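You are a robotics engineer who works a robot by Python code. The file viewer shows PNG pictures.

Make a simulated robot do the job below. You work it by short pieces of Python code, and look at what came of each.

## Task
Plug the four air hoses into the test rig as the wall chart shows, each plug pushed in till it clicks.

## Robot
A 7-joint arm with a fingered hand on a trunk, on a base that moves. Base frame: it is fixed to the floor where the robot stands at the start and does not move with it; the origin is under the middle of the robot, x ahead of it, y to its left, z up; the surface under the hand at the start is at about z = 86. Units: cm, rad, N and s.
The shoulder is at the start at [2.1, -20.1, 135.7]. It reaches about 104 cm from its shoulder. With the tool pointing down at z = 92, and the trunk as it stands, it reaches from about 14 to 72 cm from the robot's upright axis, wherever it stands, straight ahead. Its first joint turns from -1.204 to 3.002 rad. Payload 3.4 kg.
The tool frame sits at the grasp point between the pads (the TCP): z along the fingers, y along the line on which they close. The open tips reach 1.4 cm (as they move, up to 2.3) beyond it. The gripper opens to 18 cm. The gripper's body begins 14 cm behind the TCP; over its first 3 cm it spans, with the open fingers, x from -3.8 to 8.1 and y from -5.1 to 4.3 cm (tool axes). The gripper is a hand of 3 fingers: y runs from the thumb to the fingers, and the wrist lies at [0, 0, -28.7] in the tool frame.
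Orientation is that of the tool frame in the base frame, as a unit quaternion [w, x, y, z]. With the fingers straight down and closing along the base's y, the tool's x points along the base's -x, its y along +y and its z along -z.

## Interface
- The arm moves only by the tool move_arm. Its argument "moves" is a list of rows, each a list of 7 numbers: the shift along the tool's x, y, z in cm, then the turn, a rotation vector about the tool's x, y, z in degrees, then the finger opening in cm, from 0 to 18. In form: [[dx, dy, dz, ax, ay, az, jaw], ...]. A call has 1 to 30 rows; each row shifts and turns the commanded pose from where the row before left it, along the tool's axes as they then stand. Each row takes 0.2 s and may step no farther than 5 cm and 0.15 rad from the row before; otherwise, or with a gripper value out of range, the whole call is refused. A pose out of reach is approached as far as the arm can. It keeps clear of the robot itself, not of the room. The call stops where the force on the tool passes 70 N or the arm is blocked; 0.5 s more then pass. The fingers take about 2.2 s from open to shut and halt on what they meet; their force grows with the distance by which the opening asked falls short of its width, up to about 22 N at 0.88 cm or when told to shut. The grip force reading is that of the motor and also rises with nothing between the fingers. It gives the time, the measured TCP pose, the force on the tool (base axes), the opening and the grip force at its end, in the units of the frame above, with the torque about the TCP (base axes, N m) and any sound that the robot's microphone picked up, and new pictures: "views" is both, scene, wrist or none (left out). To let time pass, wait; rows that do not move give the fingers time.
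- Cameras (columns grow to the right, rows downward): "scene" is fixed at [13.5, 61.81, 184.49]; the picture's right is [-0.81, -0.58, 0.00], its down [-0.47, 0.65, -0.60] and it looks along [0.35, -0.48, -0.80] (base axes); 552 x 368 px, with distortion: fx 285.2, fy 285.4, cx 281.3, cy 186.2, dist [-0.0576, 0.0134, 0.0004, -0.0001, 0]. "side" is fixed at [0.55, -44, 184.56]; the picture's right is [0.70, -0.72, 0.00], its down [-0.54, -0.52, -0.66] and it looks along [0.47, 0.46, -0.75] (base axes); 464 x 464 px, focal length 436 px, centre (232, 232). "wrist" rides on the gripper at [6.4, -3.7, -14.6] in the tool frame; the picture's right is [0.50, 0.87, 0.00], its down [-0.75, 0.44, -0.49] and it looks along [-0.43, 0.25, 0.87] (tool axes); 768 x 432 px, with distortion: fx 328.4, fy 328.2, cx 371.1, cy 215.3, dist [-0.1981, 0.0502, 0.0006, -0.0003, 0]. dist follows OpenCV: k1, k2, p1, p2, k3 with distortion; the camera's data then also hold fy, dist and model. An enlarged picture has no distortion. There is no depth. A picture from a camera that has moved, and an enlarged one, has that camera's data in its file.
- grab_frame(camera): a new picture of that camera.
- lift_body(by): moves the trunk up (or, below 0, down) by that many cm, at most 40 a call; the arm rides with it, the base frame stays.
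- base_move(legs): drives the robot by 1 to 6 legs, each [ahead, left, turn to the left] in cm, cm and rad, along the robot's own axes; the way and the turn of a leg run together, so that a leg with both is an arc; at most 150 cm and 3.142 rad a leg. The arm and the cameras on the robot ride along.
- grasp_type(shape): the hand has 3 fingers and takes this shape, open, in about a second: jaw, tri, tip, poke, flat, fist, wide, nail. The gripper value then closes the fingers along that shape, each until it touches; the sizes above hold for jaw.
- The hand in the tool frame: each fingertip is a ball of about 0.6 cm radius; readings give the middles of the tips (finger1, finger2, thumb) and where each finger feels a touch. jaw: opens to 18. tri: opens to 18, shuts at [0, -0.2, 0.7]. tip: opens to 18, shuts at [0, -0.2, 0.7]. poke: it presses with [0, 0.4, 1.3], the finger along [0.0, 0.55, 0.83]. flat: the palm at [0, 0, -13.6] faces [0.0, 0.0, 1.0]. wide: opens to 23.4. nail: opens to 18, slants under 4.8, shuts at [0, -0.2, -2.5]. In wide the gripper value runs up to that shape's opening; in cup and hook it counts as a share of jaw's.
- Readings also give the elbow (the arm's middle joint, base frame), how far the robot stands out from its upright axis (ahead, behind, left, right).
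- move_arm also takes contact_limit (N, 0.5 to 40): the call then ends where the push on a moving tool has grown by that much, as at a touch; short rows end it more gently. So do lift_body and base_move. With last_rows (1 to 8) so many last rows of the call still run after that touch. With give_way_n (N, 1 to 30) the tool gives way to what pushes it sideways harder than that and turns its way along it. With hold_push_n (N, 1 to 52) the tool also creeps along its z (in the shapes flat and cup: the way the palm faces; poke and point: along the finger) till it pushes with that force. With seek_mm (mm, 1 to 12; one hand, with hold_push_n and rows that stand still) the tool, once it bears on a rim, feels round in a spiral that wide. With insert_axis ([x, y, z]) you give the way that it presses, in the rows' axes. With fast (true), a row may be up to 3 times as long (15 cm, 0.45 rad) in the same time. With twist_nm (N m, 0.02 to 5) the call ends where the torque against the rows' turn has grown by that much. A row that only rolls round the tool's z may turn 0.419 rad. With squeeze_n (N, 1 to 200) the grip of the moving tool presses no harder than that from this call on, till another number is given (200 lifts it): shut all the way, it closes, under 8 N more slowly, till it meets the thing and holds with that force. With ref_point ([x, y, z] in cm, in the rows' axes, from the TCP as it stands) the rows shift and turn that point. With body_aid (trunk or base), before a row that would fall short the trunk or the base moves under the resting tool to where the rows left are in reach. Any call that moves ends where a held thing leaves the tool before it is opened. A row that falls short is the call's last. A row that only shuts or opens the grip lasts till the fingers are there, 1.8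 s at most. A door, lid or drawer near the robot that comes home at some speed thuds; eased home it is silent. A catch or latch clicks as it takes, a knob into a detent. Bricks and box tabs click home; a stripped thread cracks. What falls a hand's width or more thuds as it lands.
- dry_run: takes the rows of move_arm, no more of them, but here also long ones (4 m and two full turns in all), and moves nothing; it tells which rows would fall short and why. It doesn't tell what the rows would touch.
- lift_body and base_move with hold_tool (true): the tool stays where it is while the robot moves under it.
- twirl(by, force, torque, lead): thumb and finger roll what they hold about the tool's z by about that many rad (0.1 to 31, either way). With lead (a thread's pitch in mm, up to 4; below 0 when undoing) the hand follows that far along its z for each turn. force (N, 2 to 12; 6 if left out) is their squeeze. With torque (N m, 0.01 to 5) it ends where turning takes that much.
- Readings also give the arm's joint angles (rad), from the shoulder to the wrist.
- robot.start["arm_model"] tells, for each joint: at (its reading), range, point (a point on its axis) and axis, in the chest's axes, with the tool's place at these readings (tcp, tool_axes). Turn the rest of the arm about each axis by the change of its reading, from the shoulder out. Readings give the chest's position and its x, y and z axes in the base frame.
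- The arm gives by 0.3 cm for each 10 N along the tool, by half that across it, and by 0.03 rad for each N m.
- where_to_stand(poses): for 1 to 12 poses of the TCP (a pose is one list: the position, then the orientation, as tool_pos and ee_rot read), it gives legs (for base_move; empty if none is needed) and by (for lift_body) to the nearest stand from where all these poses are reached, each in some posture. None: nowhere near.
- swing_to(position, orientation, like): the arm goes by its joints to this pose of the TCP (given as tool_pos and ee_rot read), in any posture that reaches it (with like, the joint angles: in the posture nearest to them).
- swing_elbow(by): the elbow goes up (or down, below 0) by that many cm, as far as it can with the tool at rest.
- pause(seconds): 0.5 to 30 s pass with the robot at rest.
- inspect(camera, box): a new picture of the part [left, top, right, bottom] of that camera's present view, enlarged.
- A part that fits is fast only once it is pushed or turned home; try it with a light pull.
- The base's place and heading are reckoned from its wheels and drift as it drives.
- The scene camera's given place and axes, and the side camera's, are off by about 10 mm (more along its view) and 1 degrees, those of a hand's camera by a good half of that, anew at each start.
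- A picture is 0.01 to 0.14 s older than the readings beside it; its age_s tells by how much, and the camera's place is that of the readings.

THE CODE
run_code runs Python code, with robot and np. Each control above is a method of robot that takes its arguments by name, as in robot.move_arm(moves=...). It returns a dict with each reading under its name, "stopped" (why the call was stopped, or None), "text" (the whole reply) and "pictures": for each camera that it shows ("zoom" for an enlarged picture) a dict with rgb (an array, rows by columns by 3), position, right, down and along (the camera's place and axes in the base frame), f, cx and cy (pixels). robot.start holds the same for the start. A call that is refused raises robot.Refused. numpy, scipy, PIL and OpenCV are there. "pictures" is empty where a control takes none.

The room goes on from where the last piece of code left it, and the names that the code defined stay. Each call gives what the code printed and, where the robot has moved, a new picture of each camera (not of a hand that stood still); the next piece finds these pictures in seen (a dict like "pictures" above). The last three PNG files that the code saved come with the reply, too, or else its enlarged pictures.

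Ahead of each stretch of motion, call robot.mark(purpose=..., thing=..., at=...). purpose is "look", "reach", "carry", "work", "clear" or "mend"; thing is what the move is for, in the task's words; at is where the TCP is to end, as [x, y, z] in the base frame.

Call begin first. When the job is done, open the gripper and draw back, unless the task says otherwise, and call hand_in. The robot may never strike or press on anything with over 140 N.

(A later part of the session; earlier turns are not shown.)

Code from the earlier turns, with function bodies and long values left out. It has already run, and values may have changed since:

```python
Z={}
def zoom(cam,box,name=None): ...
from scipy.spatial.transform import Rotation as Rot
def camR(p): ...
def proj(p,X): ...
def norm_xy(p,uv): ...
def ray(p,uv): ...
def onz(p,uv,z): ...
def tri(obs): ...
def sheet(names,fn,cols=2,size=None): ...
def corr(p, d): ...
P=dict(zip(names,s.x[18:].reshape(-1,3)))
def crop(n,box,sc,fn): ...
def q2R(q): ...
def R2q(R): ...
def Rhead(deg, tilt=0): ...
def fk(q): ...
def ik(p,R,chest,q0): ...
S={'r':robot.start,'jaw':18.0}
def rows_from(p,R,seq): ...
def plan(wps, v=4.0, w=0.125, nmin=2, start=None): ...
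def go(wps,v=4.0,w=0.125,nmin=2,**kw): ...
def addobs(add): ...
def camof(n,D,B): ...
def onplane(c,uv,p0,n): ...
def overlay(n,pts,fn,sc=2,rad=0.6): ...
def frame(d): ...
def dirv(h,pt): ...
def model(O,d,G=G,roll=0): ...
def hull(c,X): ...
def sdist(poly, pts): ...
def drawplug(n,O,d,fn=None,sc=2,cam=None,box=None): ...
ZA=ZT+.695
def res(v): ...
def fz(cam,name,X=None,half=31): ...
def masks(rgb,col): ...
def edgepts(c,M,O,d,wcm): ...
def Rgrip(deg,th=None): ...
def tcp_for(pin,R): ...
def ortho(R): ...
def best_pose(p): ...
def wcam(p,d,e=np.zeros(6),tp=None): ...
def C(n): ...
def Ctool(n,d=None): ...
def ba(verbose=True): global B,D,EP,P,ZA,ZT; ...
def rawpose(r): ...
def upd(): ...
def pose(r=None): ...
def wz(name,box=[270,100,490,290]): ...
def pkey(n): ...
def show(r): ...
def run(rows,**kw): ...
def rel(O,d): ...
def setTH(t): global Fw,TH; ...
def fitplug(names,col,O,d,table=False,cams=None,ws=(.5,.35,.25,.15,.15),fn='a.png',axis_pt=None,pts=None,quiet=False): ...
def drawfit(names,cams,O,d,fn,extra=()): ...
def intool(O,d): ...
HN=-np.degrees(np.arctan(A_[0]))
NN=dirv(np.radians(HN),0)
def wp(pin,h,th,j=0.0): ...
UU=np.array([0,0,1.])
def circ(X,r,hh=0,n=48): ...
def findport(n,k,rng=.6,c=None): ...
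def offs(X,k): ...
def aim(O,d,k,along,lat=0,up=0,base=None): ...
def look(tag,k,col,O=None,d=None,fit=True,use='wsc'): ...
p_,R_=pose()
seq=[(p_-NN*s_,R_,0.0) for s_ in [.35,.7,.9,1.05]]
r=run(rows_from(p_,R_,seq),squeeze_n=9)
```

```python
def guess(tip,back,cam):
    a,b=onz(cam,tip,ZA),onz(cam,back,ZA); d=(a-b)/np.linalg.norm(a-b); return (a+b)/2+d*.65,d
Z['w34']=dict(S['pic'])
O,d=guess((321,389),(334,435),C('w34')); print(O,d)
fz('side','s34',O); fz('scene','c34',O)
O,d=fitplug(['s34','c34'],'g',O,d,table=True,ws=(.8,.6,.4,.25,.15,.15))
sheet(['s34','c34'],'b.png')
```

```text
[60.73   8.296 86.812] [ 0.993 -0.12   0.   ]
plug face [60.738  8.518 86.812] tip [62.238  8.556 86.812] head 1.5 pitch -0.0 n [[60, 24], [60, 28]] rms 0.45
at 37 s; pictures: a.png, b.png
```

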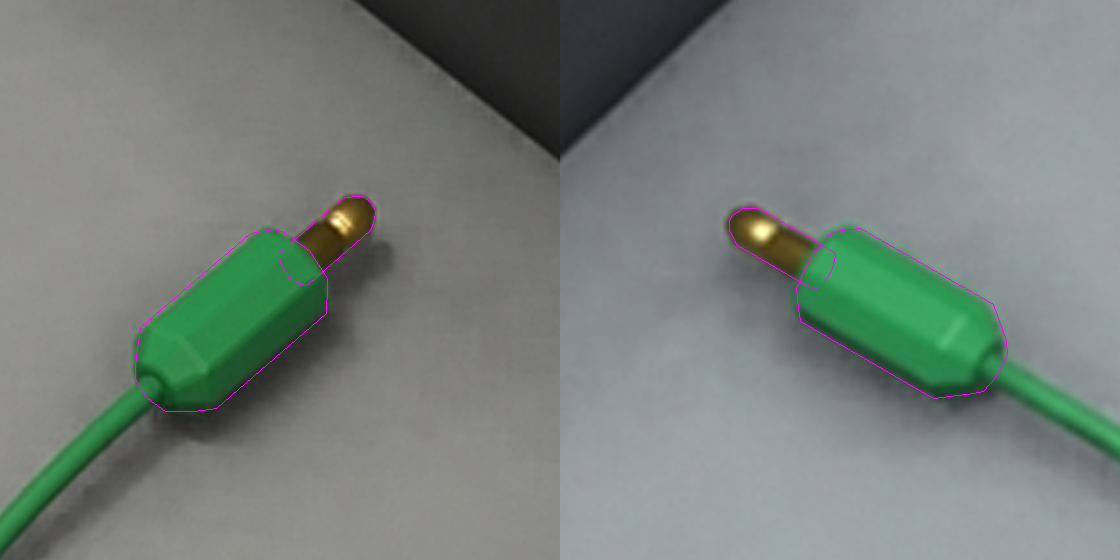

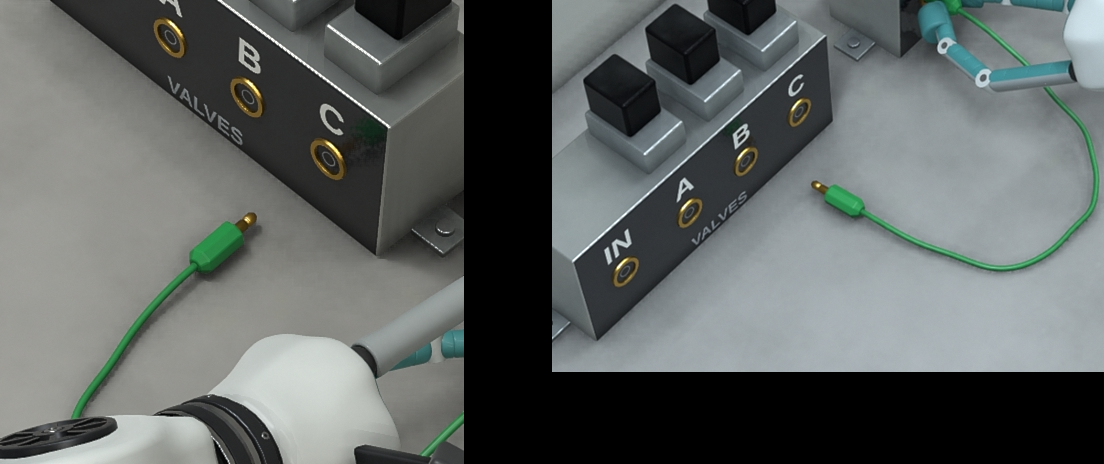

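```python
PIN0=np.array([0,.75,.72])
def pickpose(O,d,z,j,th=60,back=1.6):
    R=Rgrip(np.degrees(np.arctan2(d[1],d[0])),th); pin=O-back*d
    return (np.array([pin[0],pin[1],z])-R@PIN0,R,j)
def release(thing):
    p,R=pose(); robot.mark(purpose='clear',thing=thing,at=[float(x) for x in p-NN*3+UU*2.5])
    return [[0,0,0,0,0,0,2.3]],[(p-NN*1.5+UU*1.3,R,2.8),(p-NN*3.2+UU*2.8,R,2.8)]
r0,w0=release('green hose, plug in LIFT UP')
r=run(r0)
hv=pickpose(O,d,88.4,2.8)
rows=plan(w0+[(hv[0]+[-.5,-4,4.0],hv[1],2.8),hv],v=3.0)
print(len(rows),robot.dry_run(moves=rows)['text'])
robot.mark(purpose='reach',thing='green hose, second plug',at=[float(x) for x in pickpose(O,d,86.8,2.4)[0]])
r=run(rows)
wz('w35'); fz('side','s35',O); fz('scene','c35',O)
O,d=fitplug(['w35','s35','c35'],'g',O,d,table=True); rel(O,d)
O1,d1=fitplug(['w35'],'g',O,d,table=True,fn=None); rel(O1,d1)
```

```text
t 39.8 pinch [62.58  -8.145 90.767] head -4.2 pitch 5.1 F [-0.7, 0.0, 0.4] T [0.01, -0.01, -0.01] gap 2.31 ff 0.0 stopped None
  tips [[1.59, 0.92, 0.67], [-1.53, 0.9, 0.78], [-0.02, -1.83, 0.78]] q [1.056, 1.218, -2.072, 1.894, -0.679, -0.949, -0.866] elbow [19.66, -28.04, 126.65]
   mean force [0.34, -0.29, -0.13]
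10 every row is in reach
fingertips at the last pose, as now bent (base frame): [[58.9, 6.9, 88.4], [58.9, 10.1, 88.4], [60.2, 8.6, 90.7]]
t 42.3 pinch [59.112  8.542 88.785] head 1.0 pitch 0.1 F [0.2, 0.4, 0.9] T [0.02, 0.01, 0.01] gap 2.76 ff 0.2 stopped None
  tips [[1.66, 0.9, 0.71], [-1.79, 0.99, 0.8], [0.01, -2.1, 0.69]] q [1.002, 0.941, -2.08, 2.039, -0.49, -1.216, -1.075] elbow [26.56, -22.37, 120.77]
plug face [60.712  8.458 86.808] tip [62.211  8.514 86.81 ] head 2.2 pitch 0.1 n [[43, 18], [28, 24], [42, 28]] rms 0.95
   f1 along/left/up [-1.863 -1.51   1.649]
   f2 along/left/up [-1.758  1.939  1.531]
   th along/left/up [-0.347  0.105  4.26 ]
plug face [60.669  8.398 86.812] tip [62.169  8.431 86.812] head 1.2 pitch 0.0 n [[43, 18]] rms 0.73
   f1 along/left/up [-1.796 -1.481  1.644]
   f2 along/left/up [-1.746  1.969  1.526]
   th along/left/up [-0.308  0.157  4.256]
at 42 s; pictures: scene, wrist, side, a.png
```

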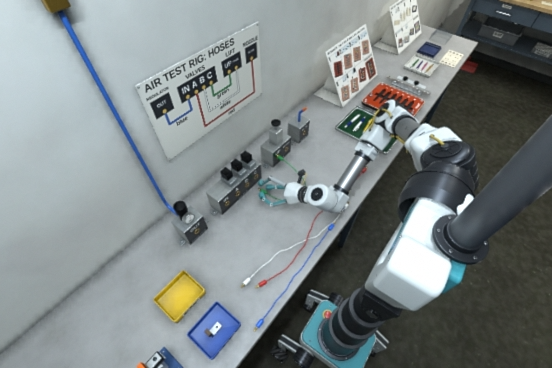

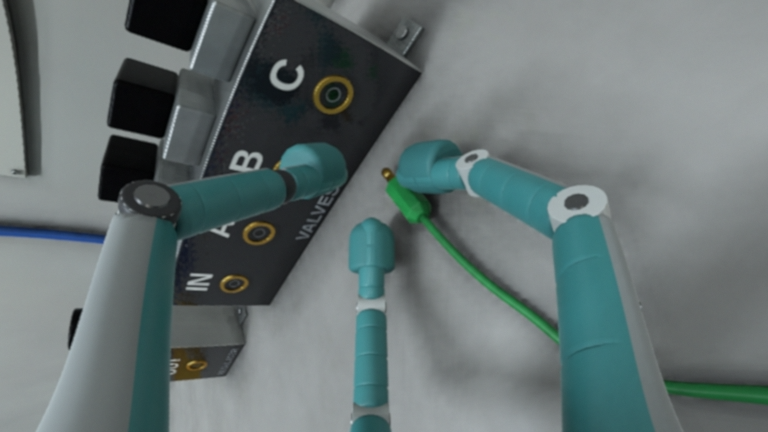

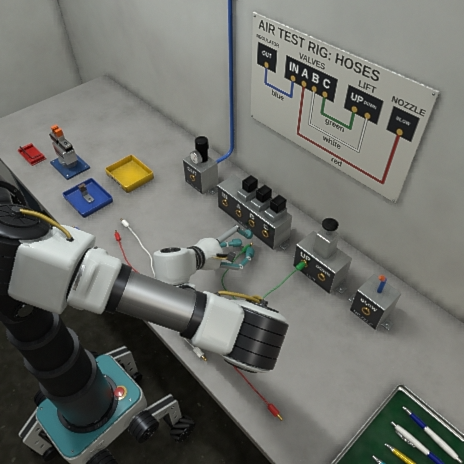

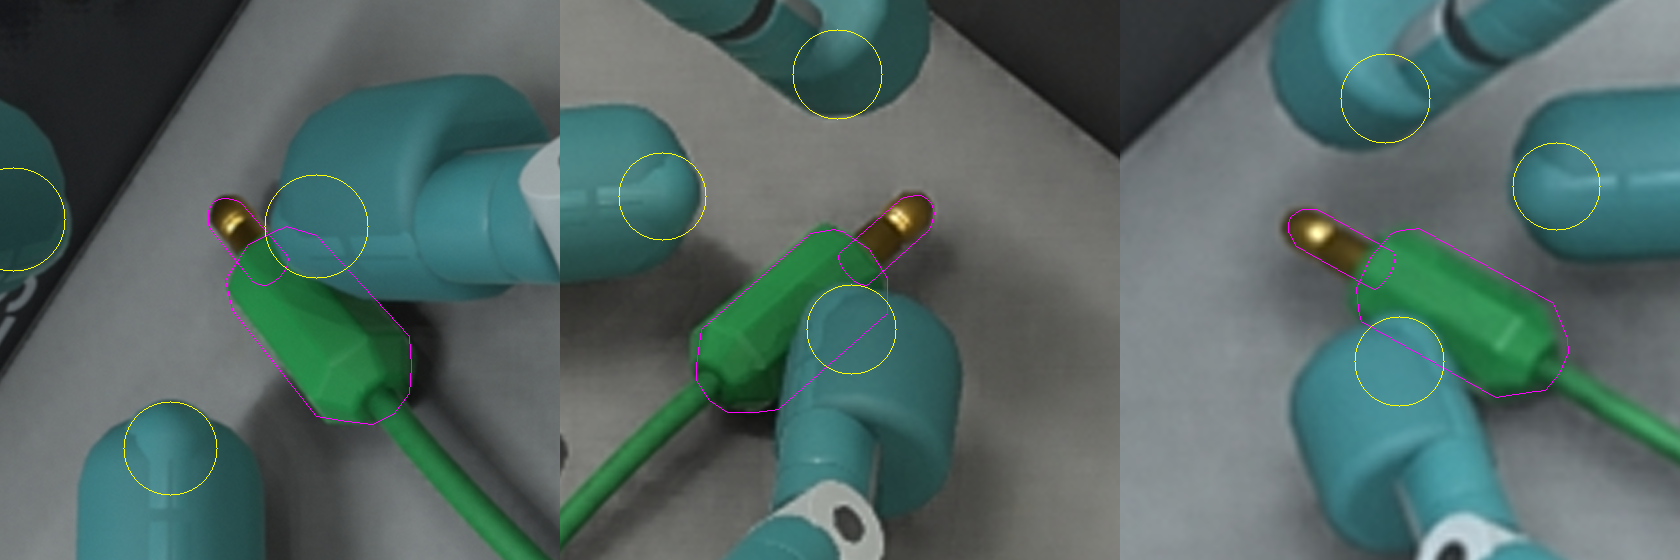

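```python
def pick(O,d,th=60,back=1.6,zs=(87.9,87.5,87.2,87.0,86.85,86.7,86.55,86.4)):
    p_,R_=pose()
    seq=[pickpose(O,d,z,2.8 if z>87.3 else 2.4,th,back) for z in zs]
    r=run(rows_from(p_,R_,seq),contact_limit=3)
    return r
def shut():
    p_,R_=pose()
    return run(rows_from(p_,R_,[(p_-[0,0,.1],R_,0.0)])+[[0,0,0,0,0,0,0.0]]*2,squeeze_n=4)
O=np.array([60.70,8.46,ZA]); d=dirv(np.radians(1.5),0)
r=pick(O,d)
wz('w36'); O1,d1=fitplug(['w36'],'g',O,d,table=True,fn='b.png'); rel(O1,d1)
p_,R_=pose(); e=np.mean([p_+R_@np.array(t) for t in r['fingertips'][:2]],0)-O1
if abs(e@frame(d1)[1])<.25 and e[2]<.15:
    r=shut(); wz('w37'); fz('side','s37',O); fz('scene','c37',O)
    O2,d2=fitplug(['w37','s37','c37'],'g',O1,d1,ws=(.25,.2,.15,.15)); rel(O2,d2)
```

```text
t 44.5 pinch [59.389  8.393 87.016] head 1.8 pitch 0.1 F [-0.2, 0.2, 2.5] T [0.03, 0.01, 0.01] gap 2.38 ff 0.0 stopped stopped in row 8: the force on the tool changed by as much as was asked; the commanded pose now lies on the row's line, as far along as the tool got
  tips [[1.6, 0.73, 0.64], [-1.57, 0.83, 0.7], [0.0, -1.9, 0.67]] q [0.981, 0.934, -2.08, 1.983, -0.524, -1.171, -1.044] elbow [26.61, -22.11, 120.48]
   touch [[2.22, 1.64, 0.67], [-2.32, 1.64, 0.66], None]
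plug face [60.744  8.317 86.812] tip [62.244  8.318 86.811] head 0.0 pitch -0.0 n [[47, 17]] rms 0.52
   f1 along/left/up [-1.516 -1.528  0.056]
   f2 along/left/up [-1.611  1.641 -0.055]
   th along/left/up [-0.23   0.108  2.325]
t 45.7 pinch [59.347  8.435 86.929] head 1.8 pitch 0.1 F [0.5, 0.1, -0.1] T [0.01, -0.03, 0.0] gap 0.76 ff 4.6 stopped None
  tips [[1.25, 0.61, 0.7], [-1.15, 0.56, 0.85], [0.01, -0.72, 0.74]] q [0.979, 0.932, -2.08, 1.981, -0.525, -1.173, -1.044] elbow [26.17, -22.01, 120.7]
   mean force [0.16, 0.03, 0.9]
   touch [[0.75, 0.61, 0.7], [-0.75, 0.67, 0.72], [0.0, -0.21, 0.99]]
plug face [60.794  8.472 86.721] tip [62.293  8.524 86.717] head 2.0 pitch -0.1 n [[20, 0], [15, 14], [14, 17]] rms 0.74
   f1 along/left/up [-1.55  -1.237  0.134]
   f2 along/left/up [-1.387  1.162  0.104]
   th along/left/up [-0.852 -0.     1.27 ]
at 46 s; pictures: scene, wrist, side, b.png, a.png
```

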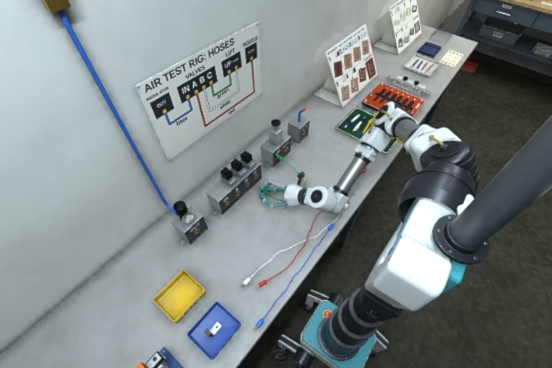

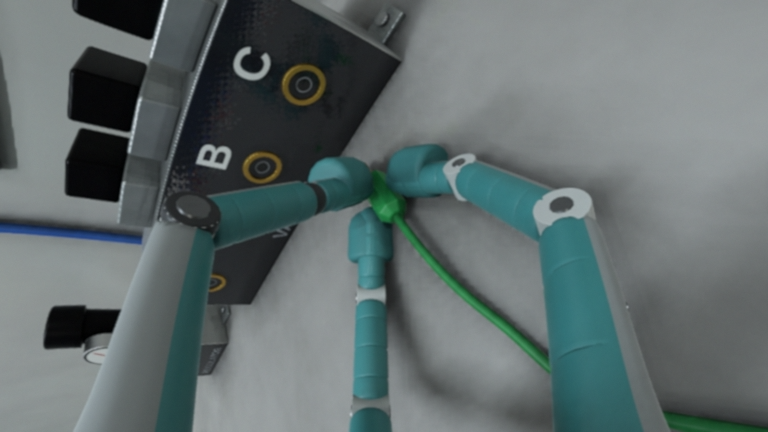

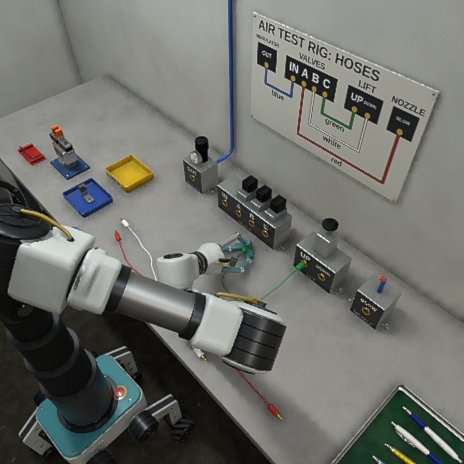

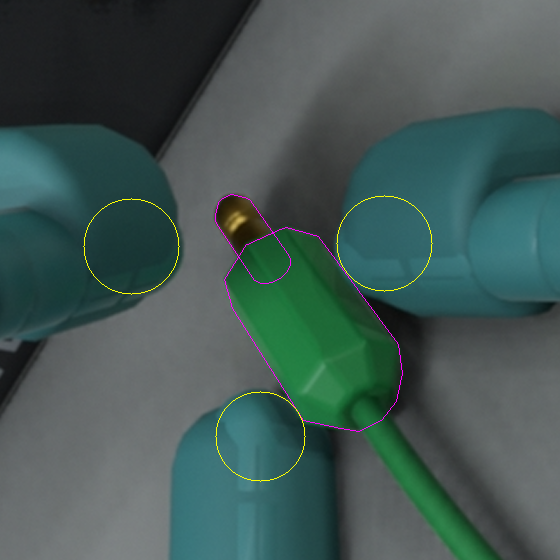

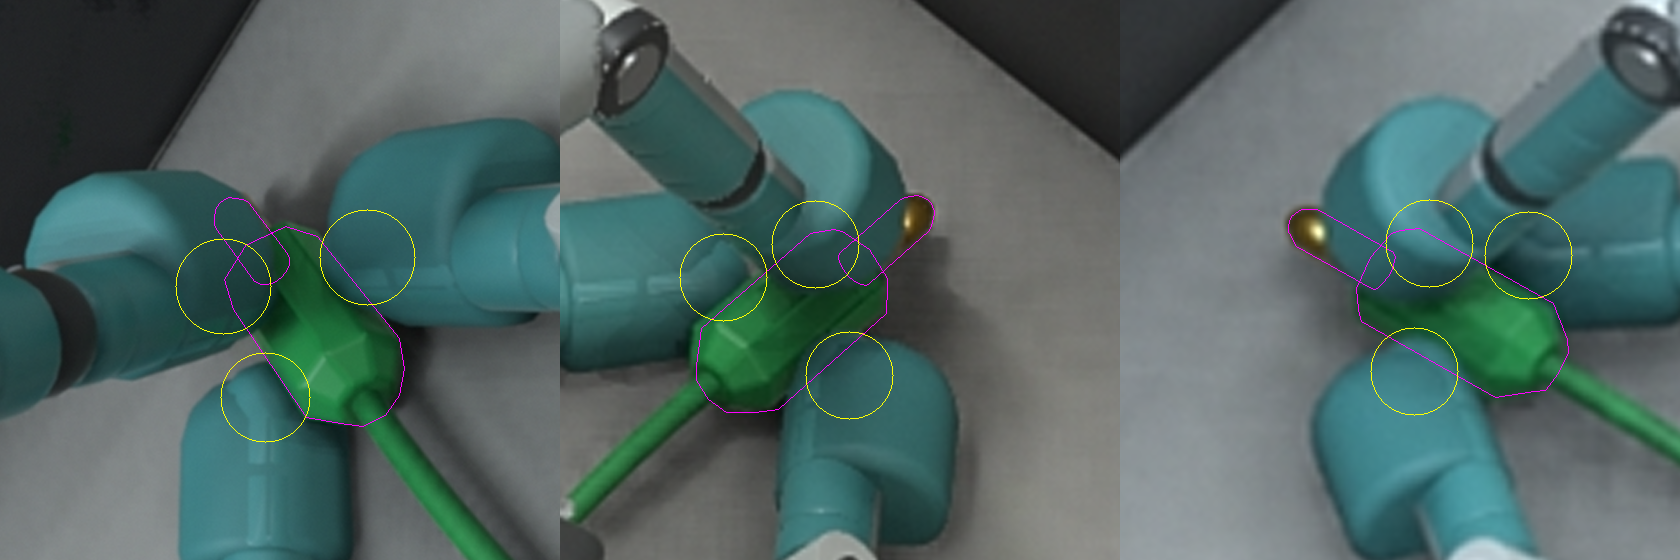

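```python
robot.mark(purpose='carry',thing='green hose, second plug to VALVES C',at=[float(x) for x in wp(P['C']-NN*5.5,HN,65)[0]])
Ot,dt=intool(O2,d2); p_,R_=pose()
w=wp(P['C']-NN*5.5+[0,0,.2],HN,65)
rows=plan([(p_+[0,0,1.5],R_,0.0),w],v=1.3)
r=run(rows,squeeze_n=7)
dt=np.array([0,-np.cos(np.radians(65)),np.sin(np.radians(65))]); Ot=np.array([0,.6,.75])+1.5*dt
O3,d3=look('38','C','g'); print(intool(O3,d3))
```

```text
t 47.4 pinch [59.343  6.647 90.593] head -3.0 pitch 5.0 F [-0.7, -0.1, -0.1] T [-0.02, 0.0, 0.0] gap 0.67 ff 7.3 stopped None
  tips [[1.15, 0.57, 0.71], [-1.09, 0.58, 0.72], [-0.04, -0.45, 0.63]] q [0.96, 0.953, -2.049, 2.037, -0.56, -1.307, -1.037] elbow [25.66, -22.45, 120.57]
   touch [[0.62, 0.57, 0.74], [-0.74, 0.56, 0.74], [0.04, -0.03, 0.78]]
expected tip [-2.601  0.041 -0.054]
plug face [60.817  6.6   90.548] tip [62.309  6.533 90.687] head -2.6 pitch 5.3 n [[12, 0], [14, 23], [13, 19]] rms 0.73
fitted tip [-2.59   0.083  0.13 ] face [-4.083  0.077 -0.01 ]
   f1 along/left/up [-1.543 -1.17   0.142]
   f2 along/left/up [-1.523  1.07   0.128]
   th along/left/up [-1.089  0.017  1.063]
(array([-0.031, -0.082,  2.106]), array([-0.008, -0.505,  0.863]))
at 47 s; pictures: scene, wrist, side, a.png
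```

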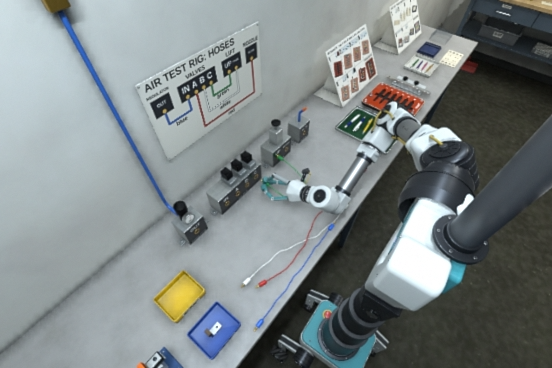

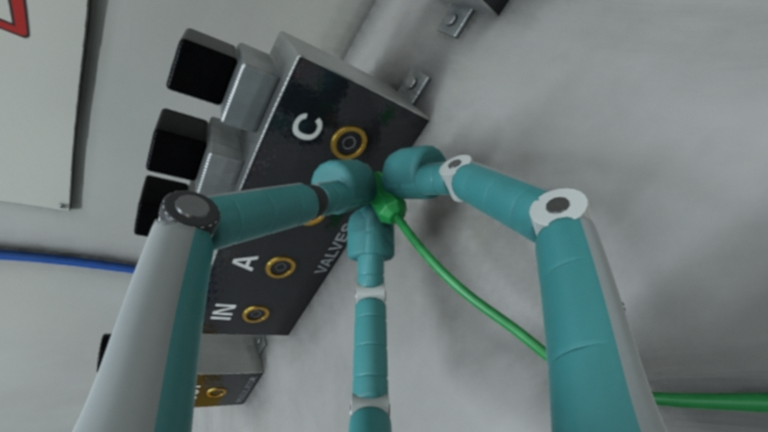

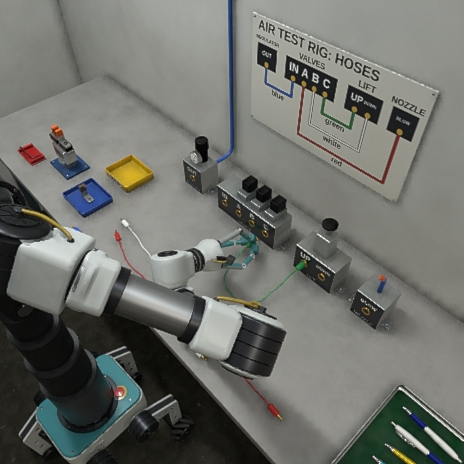

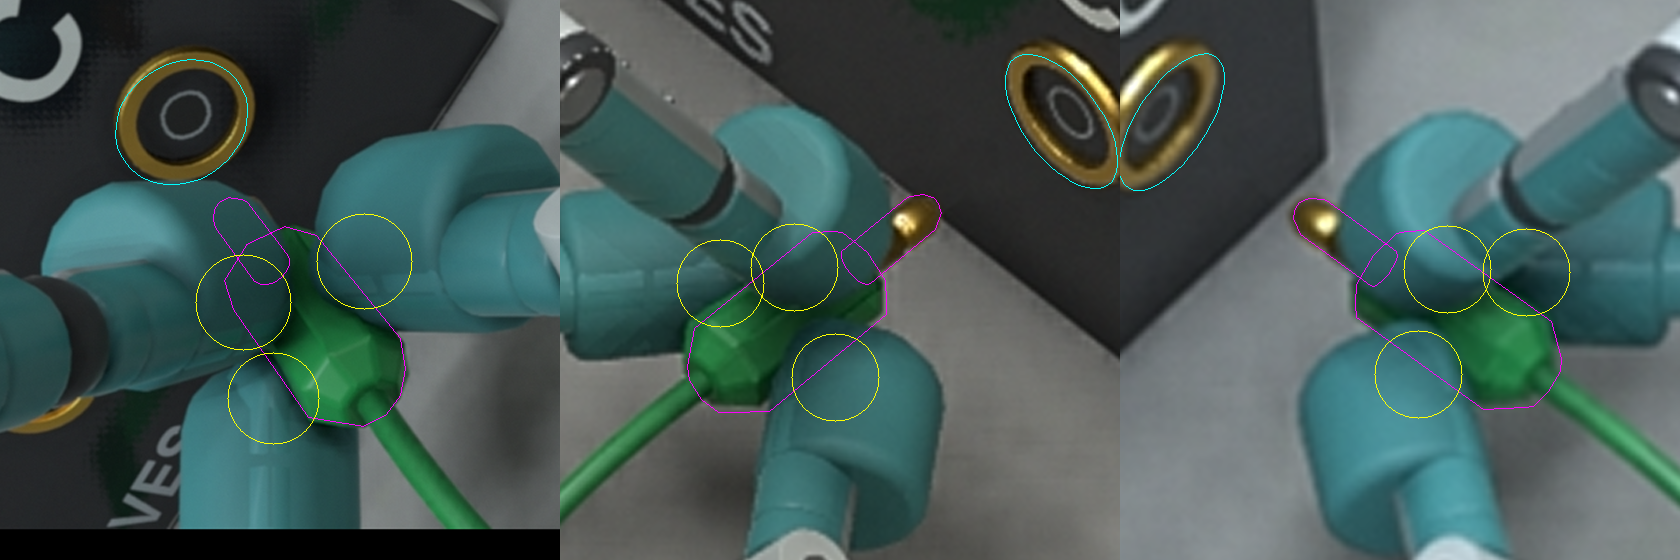

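```python
def enter(O,d,k,thing):
    global Ot,dt
    robot.mark(purpose='work',thing=thing,at=[float(x) for x in aim(O,d,k,1.5)[0]])
    p_,R_=pose(); Ot,dt=intool(O,d); s0=offs(O+1.5*d,k)[0]
    a=aim(O,d,k,-1.3); mid=((p_+a[0])/2,ortho(R_+a[1]),0.0)
    seq=[mid]+[aim(O,d,k,s_) for s_ in [-1.3,-.8,-.4,-.1,.2,.5,.8]]
    r=run(rows_from(p_,R_,seq),contact_limit=5)
    p,R=pose(); e=offs(p+R@(Ot+1.5*dt),k); print('tip now',e); return r,e
def push(dist=1.6,sq=13):
    p_,R_=pose(); n=int(np.ceil(dist/.23))
    return run(rows_from(p_,R_,[(p_+NN*dist*(i+1)/n,R_,0.0) for i in range(n)]),contact_limit=22,squeeze_n=sq)
def pull():
    p_,R_=pose(); dist=(-np.array(S['r']['contact_force'])@NN+4.5)/15.
    return run(rows_from(p_,R_,[(p_-NN*dist*f,R_,0.0) for f in (.35,.65,.87,1)]),squeeze_n=9)
tip=O3+1.5*d3; d3=dirv(np.radians(-2.6),np.radians(4)); O3=tip-1.5*d3
r,e=enter(O3,d3,'C','green hose, plug into VALVES C')
if not r['stopped'] and e[0]>.45 and r['contact_force'][0]>-4.5:
    r=push()
    if r.get('heard'): r=pull()
O5,d5=look('39','C','g',O=P['C'],d=NN,fit=False)
```

```text
t 49.5 pinch [62.569  6.331 90.689] head -2.9 pitch 0.9 F [-3.5, 1.9, 1.5] T [0.02, 0.02, -0.03] gap 0.64 ff 7.0 stopped None
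  tips [[1.15, 0.57, 0.71], [-1.09, 0.58, 0.72], [-0.04, -0.45, 0.63]] q [1.021, 0.949, -2.011, 2.018, -0.41, -1.215, -1.107] elbow [26.71, -22.28, 121.88]
   touch [[0.79, 0.61, 0.71], [-0.69, 0.6, 0.74], [-0.02, -0.04, 0.86]]
tip now [ 0.647 -0.068  0.012]
t 51.4 pinch [63.966  6.319 90.94 ] head -2.9 pitch 0.8 F [-9.4, 0.5, 5.3] T [-0.03, 0.06, 0.01] gap 0.79 ff 12.6 stopped None
  tips [[0.99, 0.42, 0.5], [-0.77, 0.39, 0.58], [-0.05, 0.09, 0.35]] q [1.056, 0.935, -2.021, 1.991, -0.38, -1.192, -1.105] elbow [27.49, -22.21, 122.36]
   touch [[0.72, 0.63, 1.04], [-0.64, 0.63, 1.08], [0.03, 0.36, 0.52]]
expected tip [ 1.5 -0.   0. ]
at 51 s; pictures: scene, wrist, side, a.png
```

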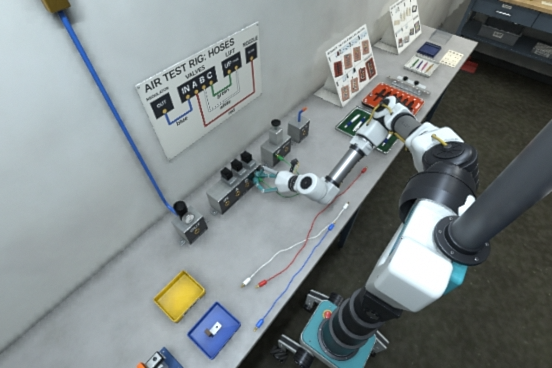

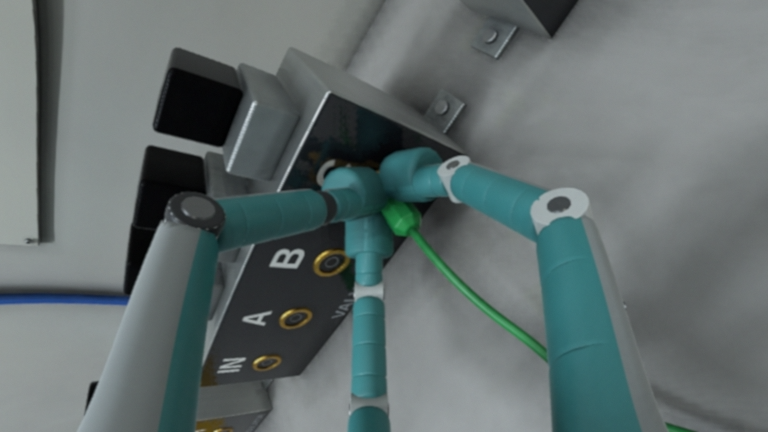

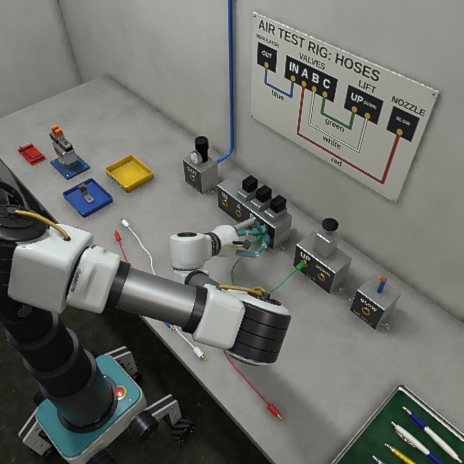

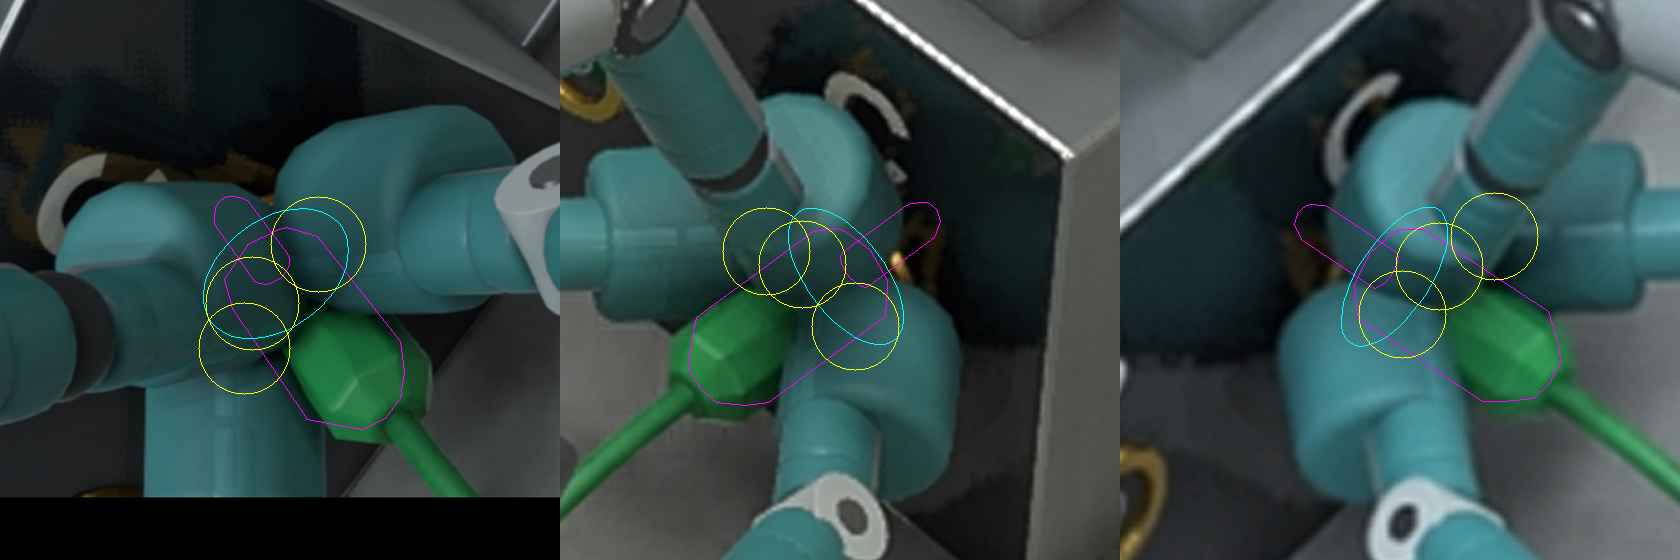

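```python
CEN=np.array([0,0,.72])
def centred(k,along,th=72,j=2.6,up=0):
    R=Rgrip(HN,th); return (P[k]+NN*along+UU*up-R@CEN,R,j)
p_,R_=pose(); tgt=centred('C',-2.2)
robot.mark(purpose='mend',thing='green hose, plug in VALVES C',at=[float(x) for x in tgt[0]])
seq=[(p_-NN*.5,R_,2.4),(p_-NN*.85,R_,2.6),(p_-NN*1.4,R_,2.6)]
rows=rows_from(p_,R_,seq); S['jaw']=2.6
# the arm is wound up by about 0.6 cm, which the first row takes out
tg=(tgt[0]-NN*.55,tgt[1],2.6)
rows+=plan([tg],v=.5,w=.07,start=(seq[-1][0],R_))
print(len(rows),robot.dry_run(moves=rows)['text'])
r=run(rows)
O5,d5=look('40','C','g',O=P['C']-NN*.35,d=NN,fit=True)
```

```text
8 every row is in reach
fingertips at the last pose, as now bent (base frame): [[62.1, 5.4, 90.0], [62.3, 7.3, 90.1], [62.2, 6.4, 90.4]]
t 53.4 pinch [62.354  6.43  89.806] head -3.2 pitch 11.9 F [-0.2, -0.2, -0.1] T [0.02, 0.01, -0.02] gap 2.57 ff 0.0 stopped None
  tips [[1.74, 0.97, 0.73], [-1.74, 0.93, 0.69], [0.01, -2.04, 0.78]] q [0.925, 0.895, -2.033, 1.88, -0.681, -1.302, -0.935] elbow [26.48, -21.01, 118.43]
expected tip [ 1.15 -0.    0.  ]
plug face [64.603  6.343 90.445] tip [66.096  6.232 90.544] head -4.3 pitch 3.8 n [[47, 0], [36, 4], [28, 5]] rms 0.88
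fitted tip [ 1.207 -0.03  -0.013] face [-0.289  0.007 -0.113]
   f1 along/left/up [-2.448 -1.821 -0.925]
   f2 along/left/up [-2.537  1.658 -0.857]
   th along/left/up [-1.312 -0.081  1.857]
at 53 s; pictures: scene, wrist, side, a.png
```

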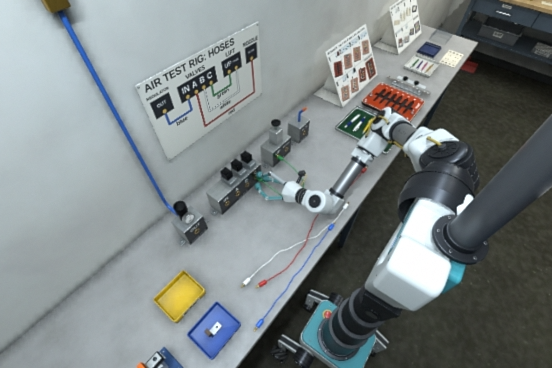

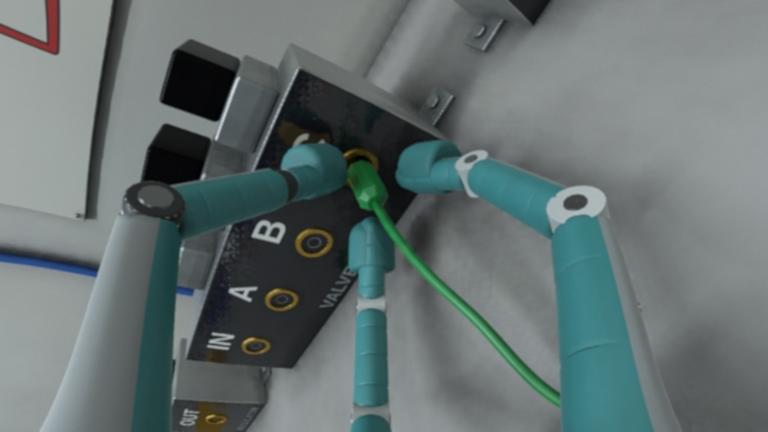

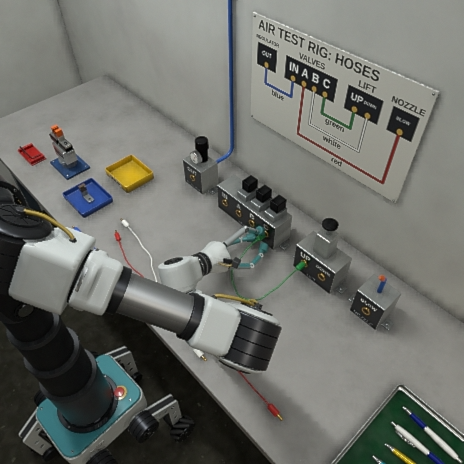

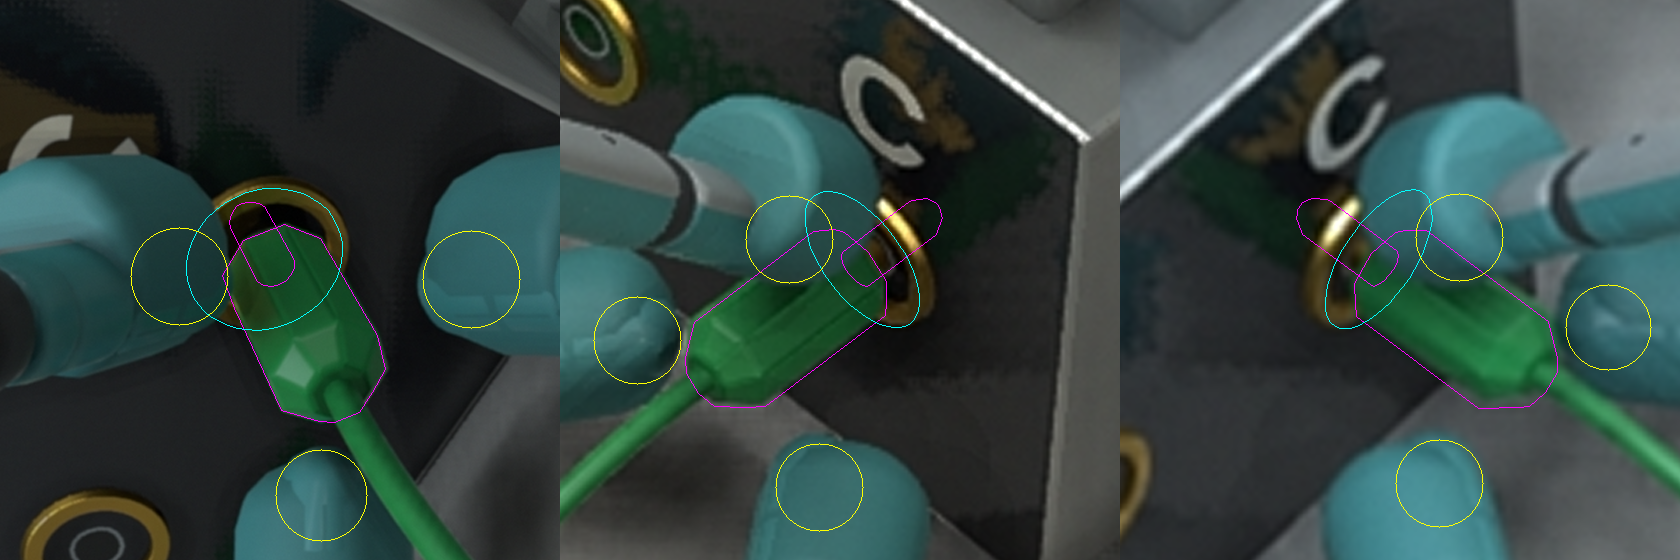

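```python
robot.mark(purpose='work',thing='green hose, plug into VALVES C',at=[float(x) for x in centred('C',-1.8)[0]])
p_,R_=pose()
r=run(rows_from(p_,R_,[(p_+NN*.3,R_,2.6)])+[[0,0,0,0,0,0,0.]],squeeze_n=15)
if all(t is not None for t in r.get('touch',[None])):
    r=push(1.4,15)
    if r.get('heard'): r=pull()
O5,d5=look('41','C','g',O=P['C'],d=NN,fit=False)
```

```text
t 54.9 pinch [62.709  6.266 89.939] head -3.2 pitch 12.0 F [2.8, -0.2, 1.6] T [-0.02, -0.08, 0.01] gap 1.2 ff 14.5 stopped None
  tips [[0.81, 0.63, 0.69], [-0.88, 0.6, 0.59], [0.0, -1.1, 0.63]] q [0.927, 0.894, -2.032, 1.869, -0.679, -1.297, -0.934] elbow [26.75, -20.95, 118.98]
   touch [[0.64, 0.43, 0.6], [-0.54, 0.41, 0.62], [-0.05, -0.74, 0.77]]
t 56.7 pinch [63.273  6.316 89.939] head -3.1 pitch 12.0 F [-16.0, -1.3, 6.5] T [-0.03, -0.07, -0.02] gap 1.28 ff 14.9 stopped None
  tips [[0.81, 0.63, 0.59], [-0.88, 0.6, 0.59], [0.0, -1.1, 0.63]] q [0.932, 0.887, -2.023, 1.85, -0.668, -1.274, -0.934] elbow [26.89, -20.92, 118.78]
   touch [[0.64, 0.36, 0.58], [-0.56, 0.37, 0.47], [0.0, -0.82, 0.71]]
   heard snap
t 57.8 pinch [63.092  6.384 89.813] head -3.2 pitch 12.0 F [4.0, -1.5, 0.6] T [0.0, -0.02, 0.01] gap 1.13 ff 8.9 stopped None
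  tips [[0.86, 0.46, 0.69], [-0.9, 0.51, 0.69], [0.02, -1.31, 0.72]] q [0.932, 0.887, -2.037, 1.862, -0.674, -1.297, -0.93] elbow [26.85, -20.5, 118.85]
   touch [[0.68, 0.15, 0.56], [-0.7, 0.21, 0.6], [-0.03, -0.99, 0.88]]
expected tip [ 1.5 -0.   0. ]
at 58 s; pictures: scene, wrist, side, a.png
```

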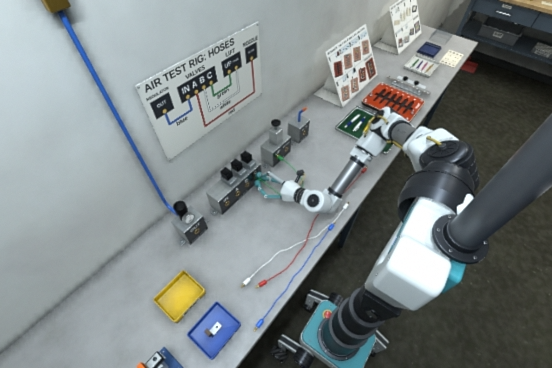

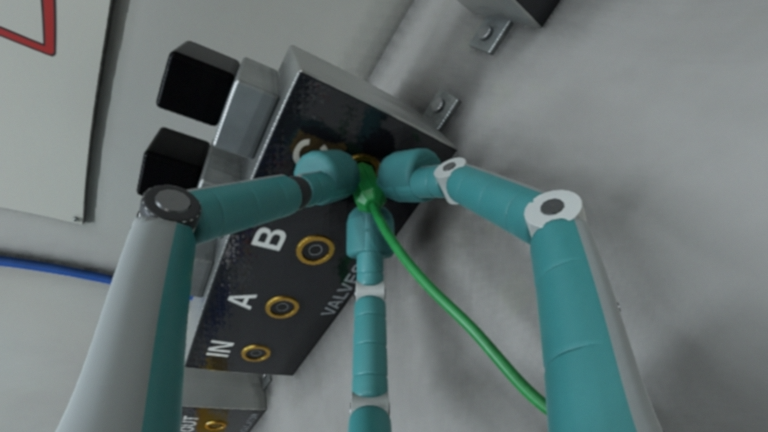

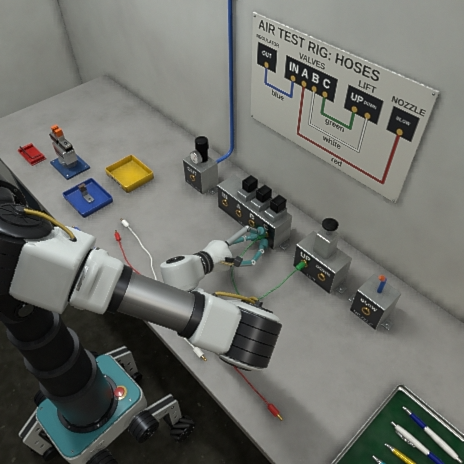

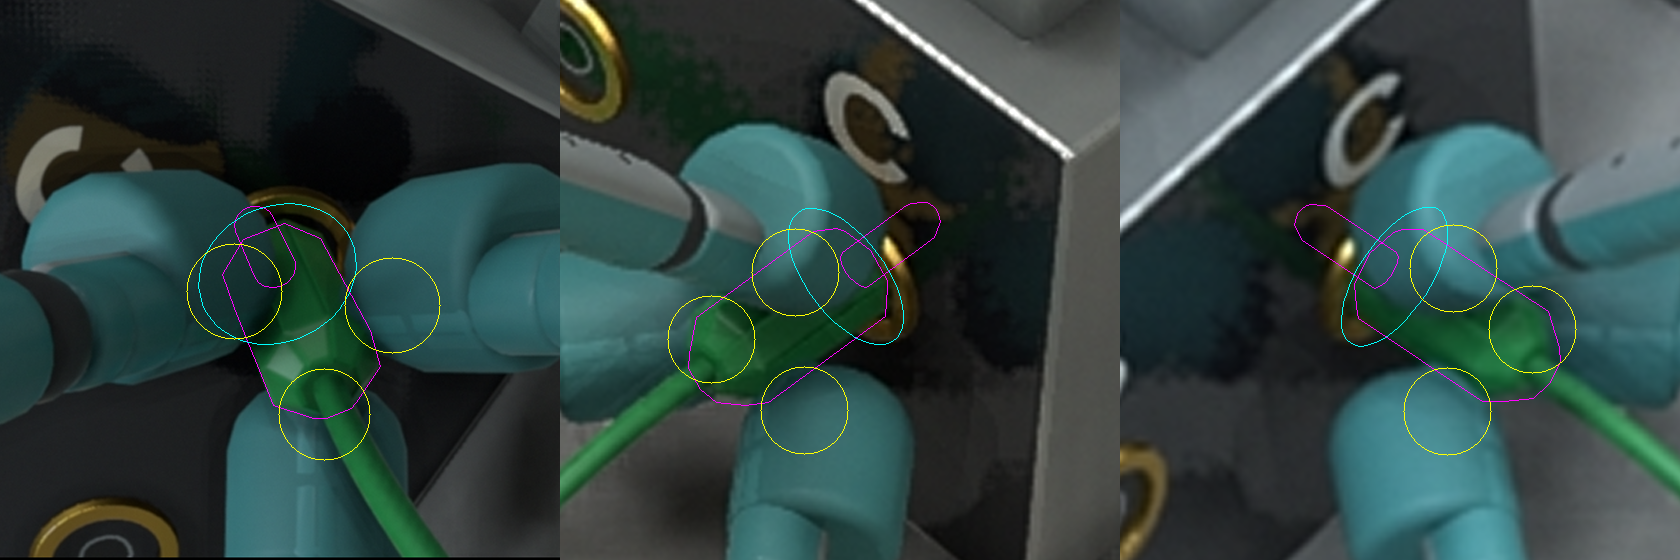

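```python
def locate(tag,col,O,d,use='sc',ws=(.8,.6,.4,.25,.15,.15),fn='a.png'):
    ns=[]
    if 'w' in use: wz('w'+tag); ns.append('w'+tag)
    if 's' in use: fz('side','s'+tag,O); ns.append('s'+tag)
    if 'c' in use: fz('scene','c'+tag,O); ns.append('c'+tag)
    return fitplug(ns,col,O,d,table=True,ws=ws,fn=fn)
d=dirv(np.radians(67),0); O,d=locate('42','r',P['rL']-1.35*d,d)
p_,R_=pose(); hv=pickpose(O,d,88.4,2.8)
w0=[(p_-NN*1.5+UU*1.3,R_,2.8),(p_-NN*3.5+UU*4,R_,2.8)]
S['jaw']=2.8
rows=plan(w0+[(hv[0]+[2,-3,5.0],Rgrip(60,60),2.8),hv],v=4.0)
dr=robot.dry_run(moves=rows); print(len(rows),dr['text'],[k for k in dr])
def simpath(rows,q=None):
    p,R=pose(); q=np.array(S['r']['joint angles']) if q is None else q; ch=np.array(S['r']['chest position'])
    for i,x in enumerate(rows):
        p=p+R@np.array(x[:3]); R=R@Rot.from_rotvec(np.radians(x[3:6])).as_matrix()
        q,e=ik(p,R,ch,q)
        if i%3==0 or i==len(rows)-1: pts=fk(q)[2]+ch; print(i,q,round(e,1),'elbow',pts[3],'wrist',pts[5])
simpath(rows)
```

```text
plug face [36.848 40.063 86.813] tip [37.432 41.444 86.813] head 67.1 pitch -0.0 n [[56, 18], [68, 34]] rms 0.64
14 every row is in reach
fingertips at the last pose, as now bent (base frame): [[36.7, 38.3, 88.6], [35.0, 39.0, 88.5], [36.2, 39.5, 90.1]] ['stopped', 'text', 'every row is in reach', 'fingertips at the last pose, as now bent (base frame)', 'pictures']
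0 [ 0.929  0.901 -2.041  1.89  -0.681 -1.299 -0.928] 0.0 elbow [ 26.284 -21.344 119.479] wrist [ 34.206   7.943 100.279]
3 [ 0.965  1.063 -2.122  2.092 -0.833 -1.176 -1.006] 0.0 elbow [ 22.609 -25.225 122.904] wrist [ 28.223   4.952 104.405]
6 [ 1.001  1.048 -2.215  2.193 -0.941 -0.974 -1.145] 0.0 elbow [ 23.224 -24.99  123.111] wrist [ 24.378   6.563 106.242]
9 [ 1.076  0.876 -2.284  2.246 -0.84  -0.816 -1.34 ] 0.0 elbow [ 28.541 -20.951 121.864] wrist [ 24.21   11.81  108.001]
12 [ 1.088  0.73  -2.287  2.119 -0.854 -0.592 -1.351] 0.0 elbow [ 32.061 -16.811 120.336] wrist [ 26.222  15.12  105.165]
13 [ 1.062  0.712 -2.272  2.072 -0.893 -0.555 -1.326] 0.0 elbow [ 32.054 -16.242 119.493] wrist [ 26.449  15.45  103.777]
at 58 s; pictures: scene, wrist, side, a.png
```

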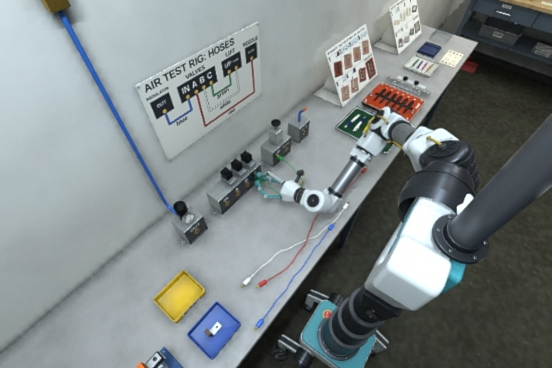

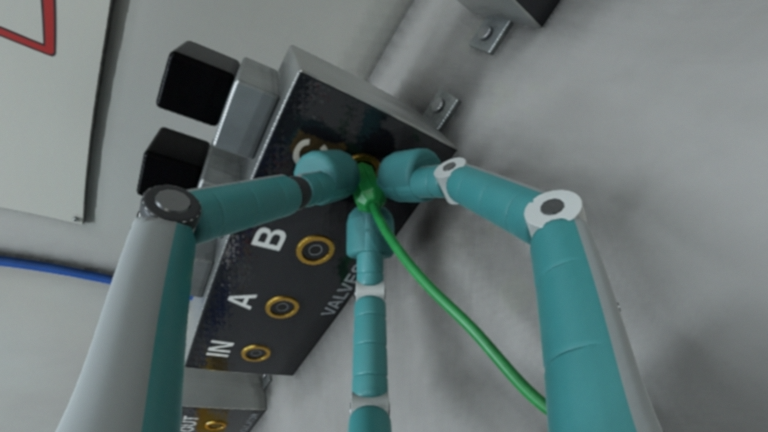

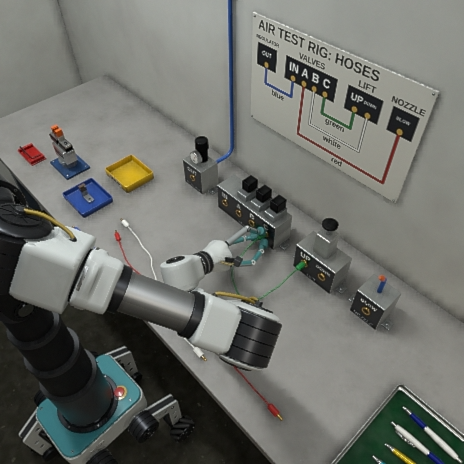

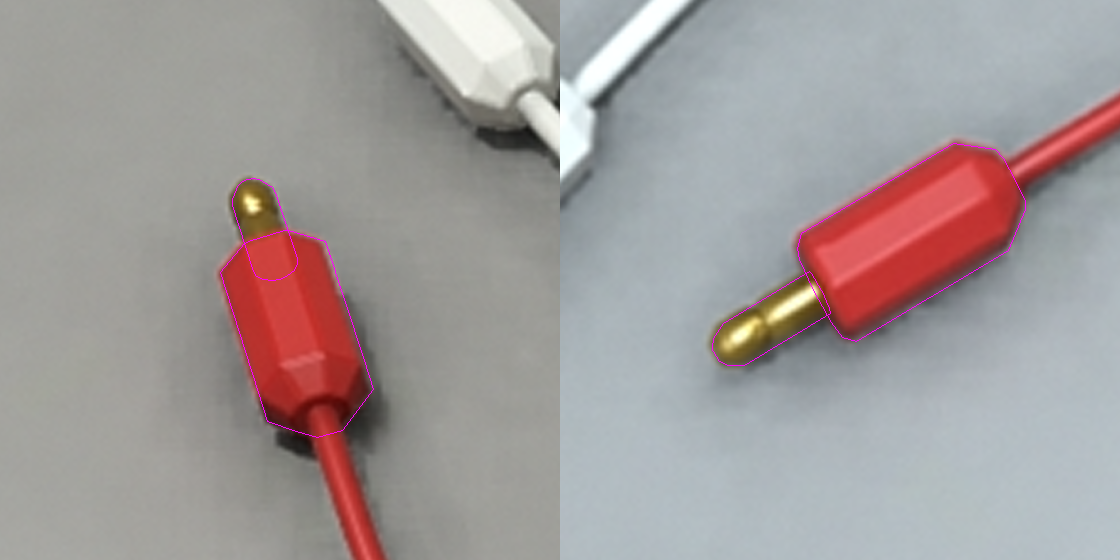

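```python
def letgo(thing,j=2.6):
    p,R=pose(); robot.mark(purpose='clear',thing=thing,at=[float(x) for x in p-NN*3.5+UU*4])
    r=run([[0,0,0,0,0,0,j]]); p,R=pose()
    return [(p-NN*1.5+UU*1.3,R,2.8),(p-NN*3.5+UU*4,R,2.8)]
w0=letgo('green hose, plug in VALVES C')
robot.mark(purpose='reach',thing='red hose, first plug',at=[float(x) for x in pickpose(O,d,86.8,2.4)[0]])
r=go(w0+[(hv[0]+[2,-3,5.0],Rgrip(60,60),2.8),hv],v=4.0)
O,d=locate('43','r',O,d,use='wc',ws=(.5,.35,.25,.15,.15)); rel(O,d)
O1,d1=fitplug(['w43'],'r',O,d,table=True,fn=None); rel(O1,d1)
```

```text
t 59.8 pinch [62.939  6.32  89.916] head -3.2 pitch 11.9 F [-0.4, 0.0, 0.3] T [0.01, -0.02, 0.0] gap 2.71 ff 0.1 stopped None
  tips [[1.62, 1.03, 0.74], [-1.61, 1.0, 0.68], [0.02, -1.93, 0.73]] q [0.934, 0.89, -2.037, 1.866, -0.672, -1.293, -0.93] elbow [26.54, -20.83, 118.79]
   mean force [0.89, -0.35, 0.04]
t 63.2 pinch [35.813 38.926 88.238] head 67.3 pitch 0.0 F [0.6, 0.4, -0.5] T [0.02, 0.02, 0.0] gap 2.79 ff 0.0 stopped None
  tips [[1.62, 1.03, 0.74], [-1.61, 1.0, 0.68], [0.01, -1.97, 0.78]] q [0.946, 0.75, -2.159, 2.087, -0.812, -0.529, -1.501] elbow [29.68, -17.13, 117.12]
plug face [36.883 39.978 86.774] tip [37.445 41.368 86.774] head 68.0 pitch 0.0 n [[42, 18], [33, 27]] rms 1.35
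   f1 along/left/up [-1.667 -1.022  1.017]
   f2 along/left/up [-1.669  2.208  1.062]
   th along/left/up [-0.114  0.58   3.589]
plug face [36.885 39.903 86.812] tip [37.452 41.291 86.811] head 67.8 pitch -0.0 n [[42, 18]] rms 0.7
   f1 along/left/up [-1.596 -0.996  0.978]
   f2 along/left/up [-1.607  2.235  1.022]
   th along/left/up [-0.05   0.611  3.551]
at 63 s; pictures: scene, wrist, side, a.png
```

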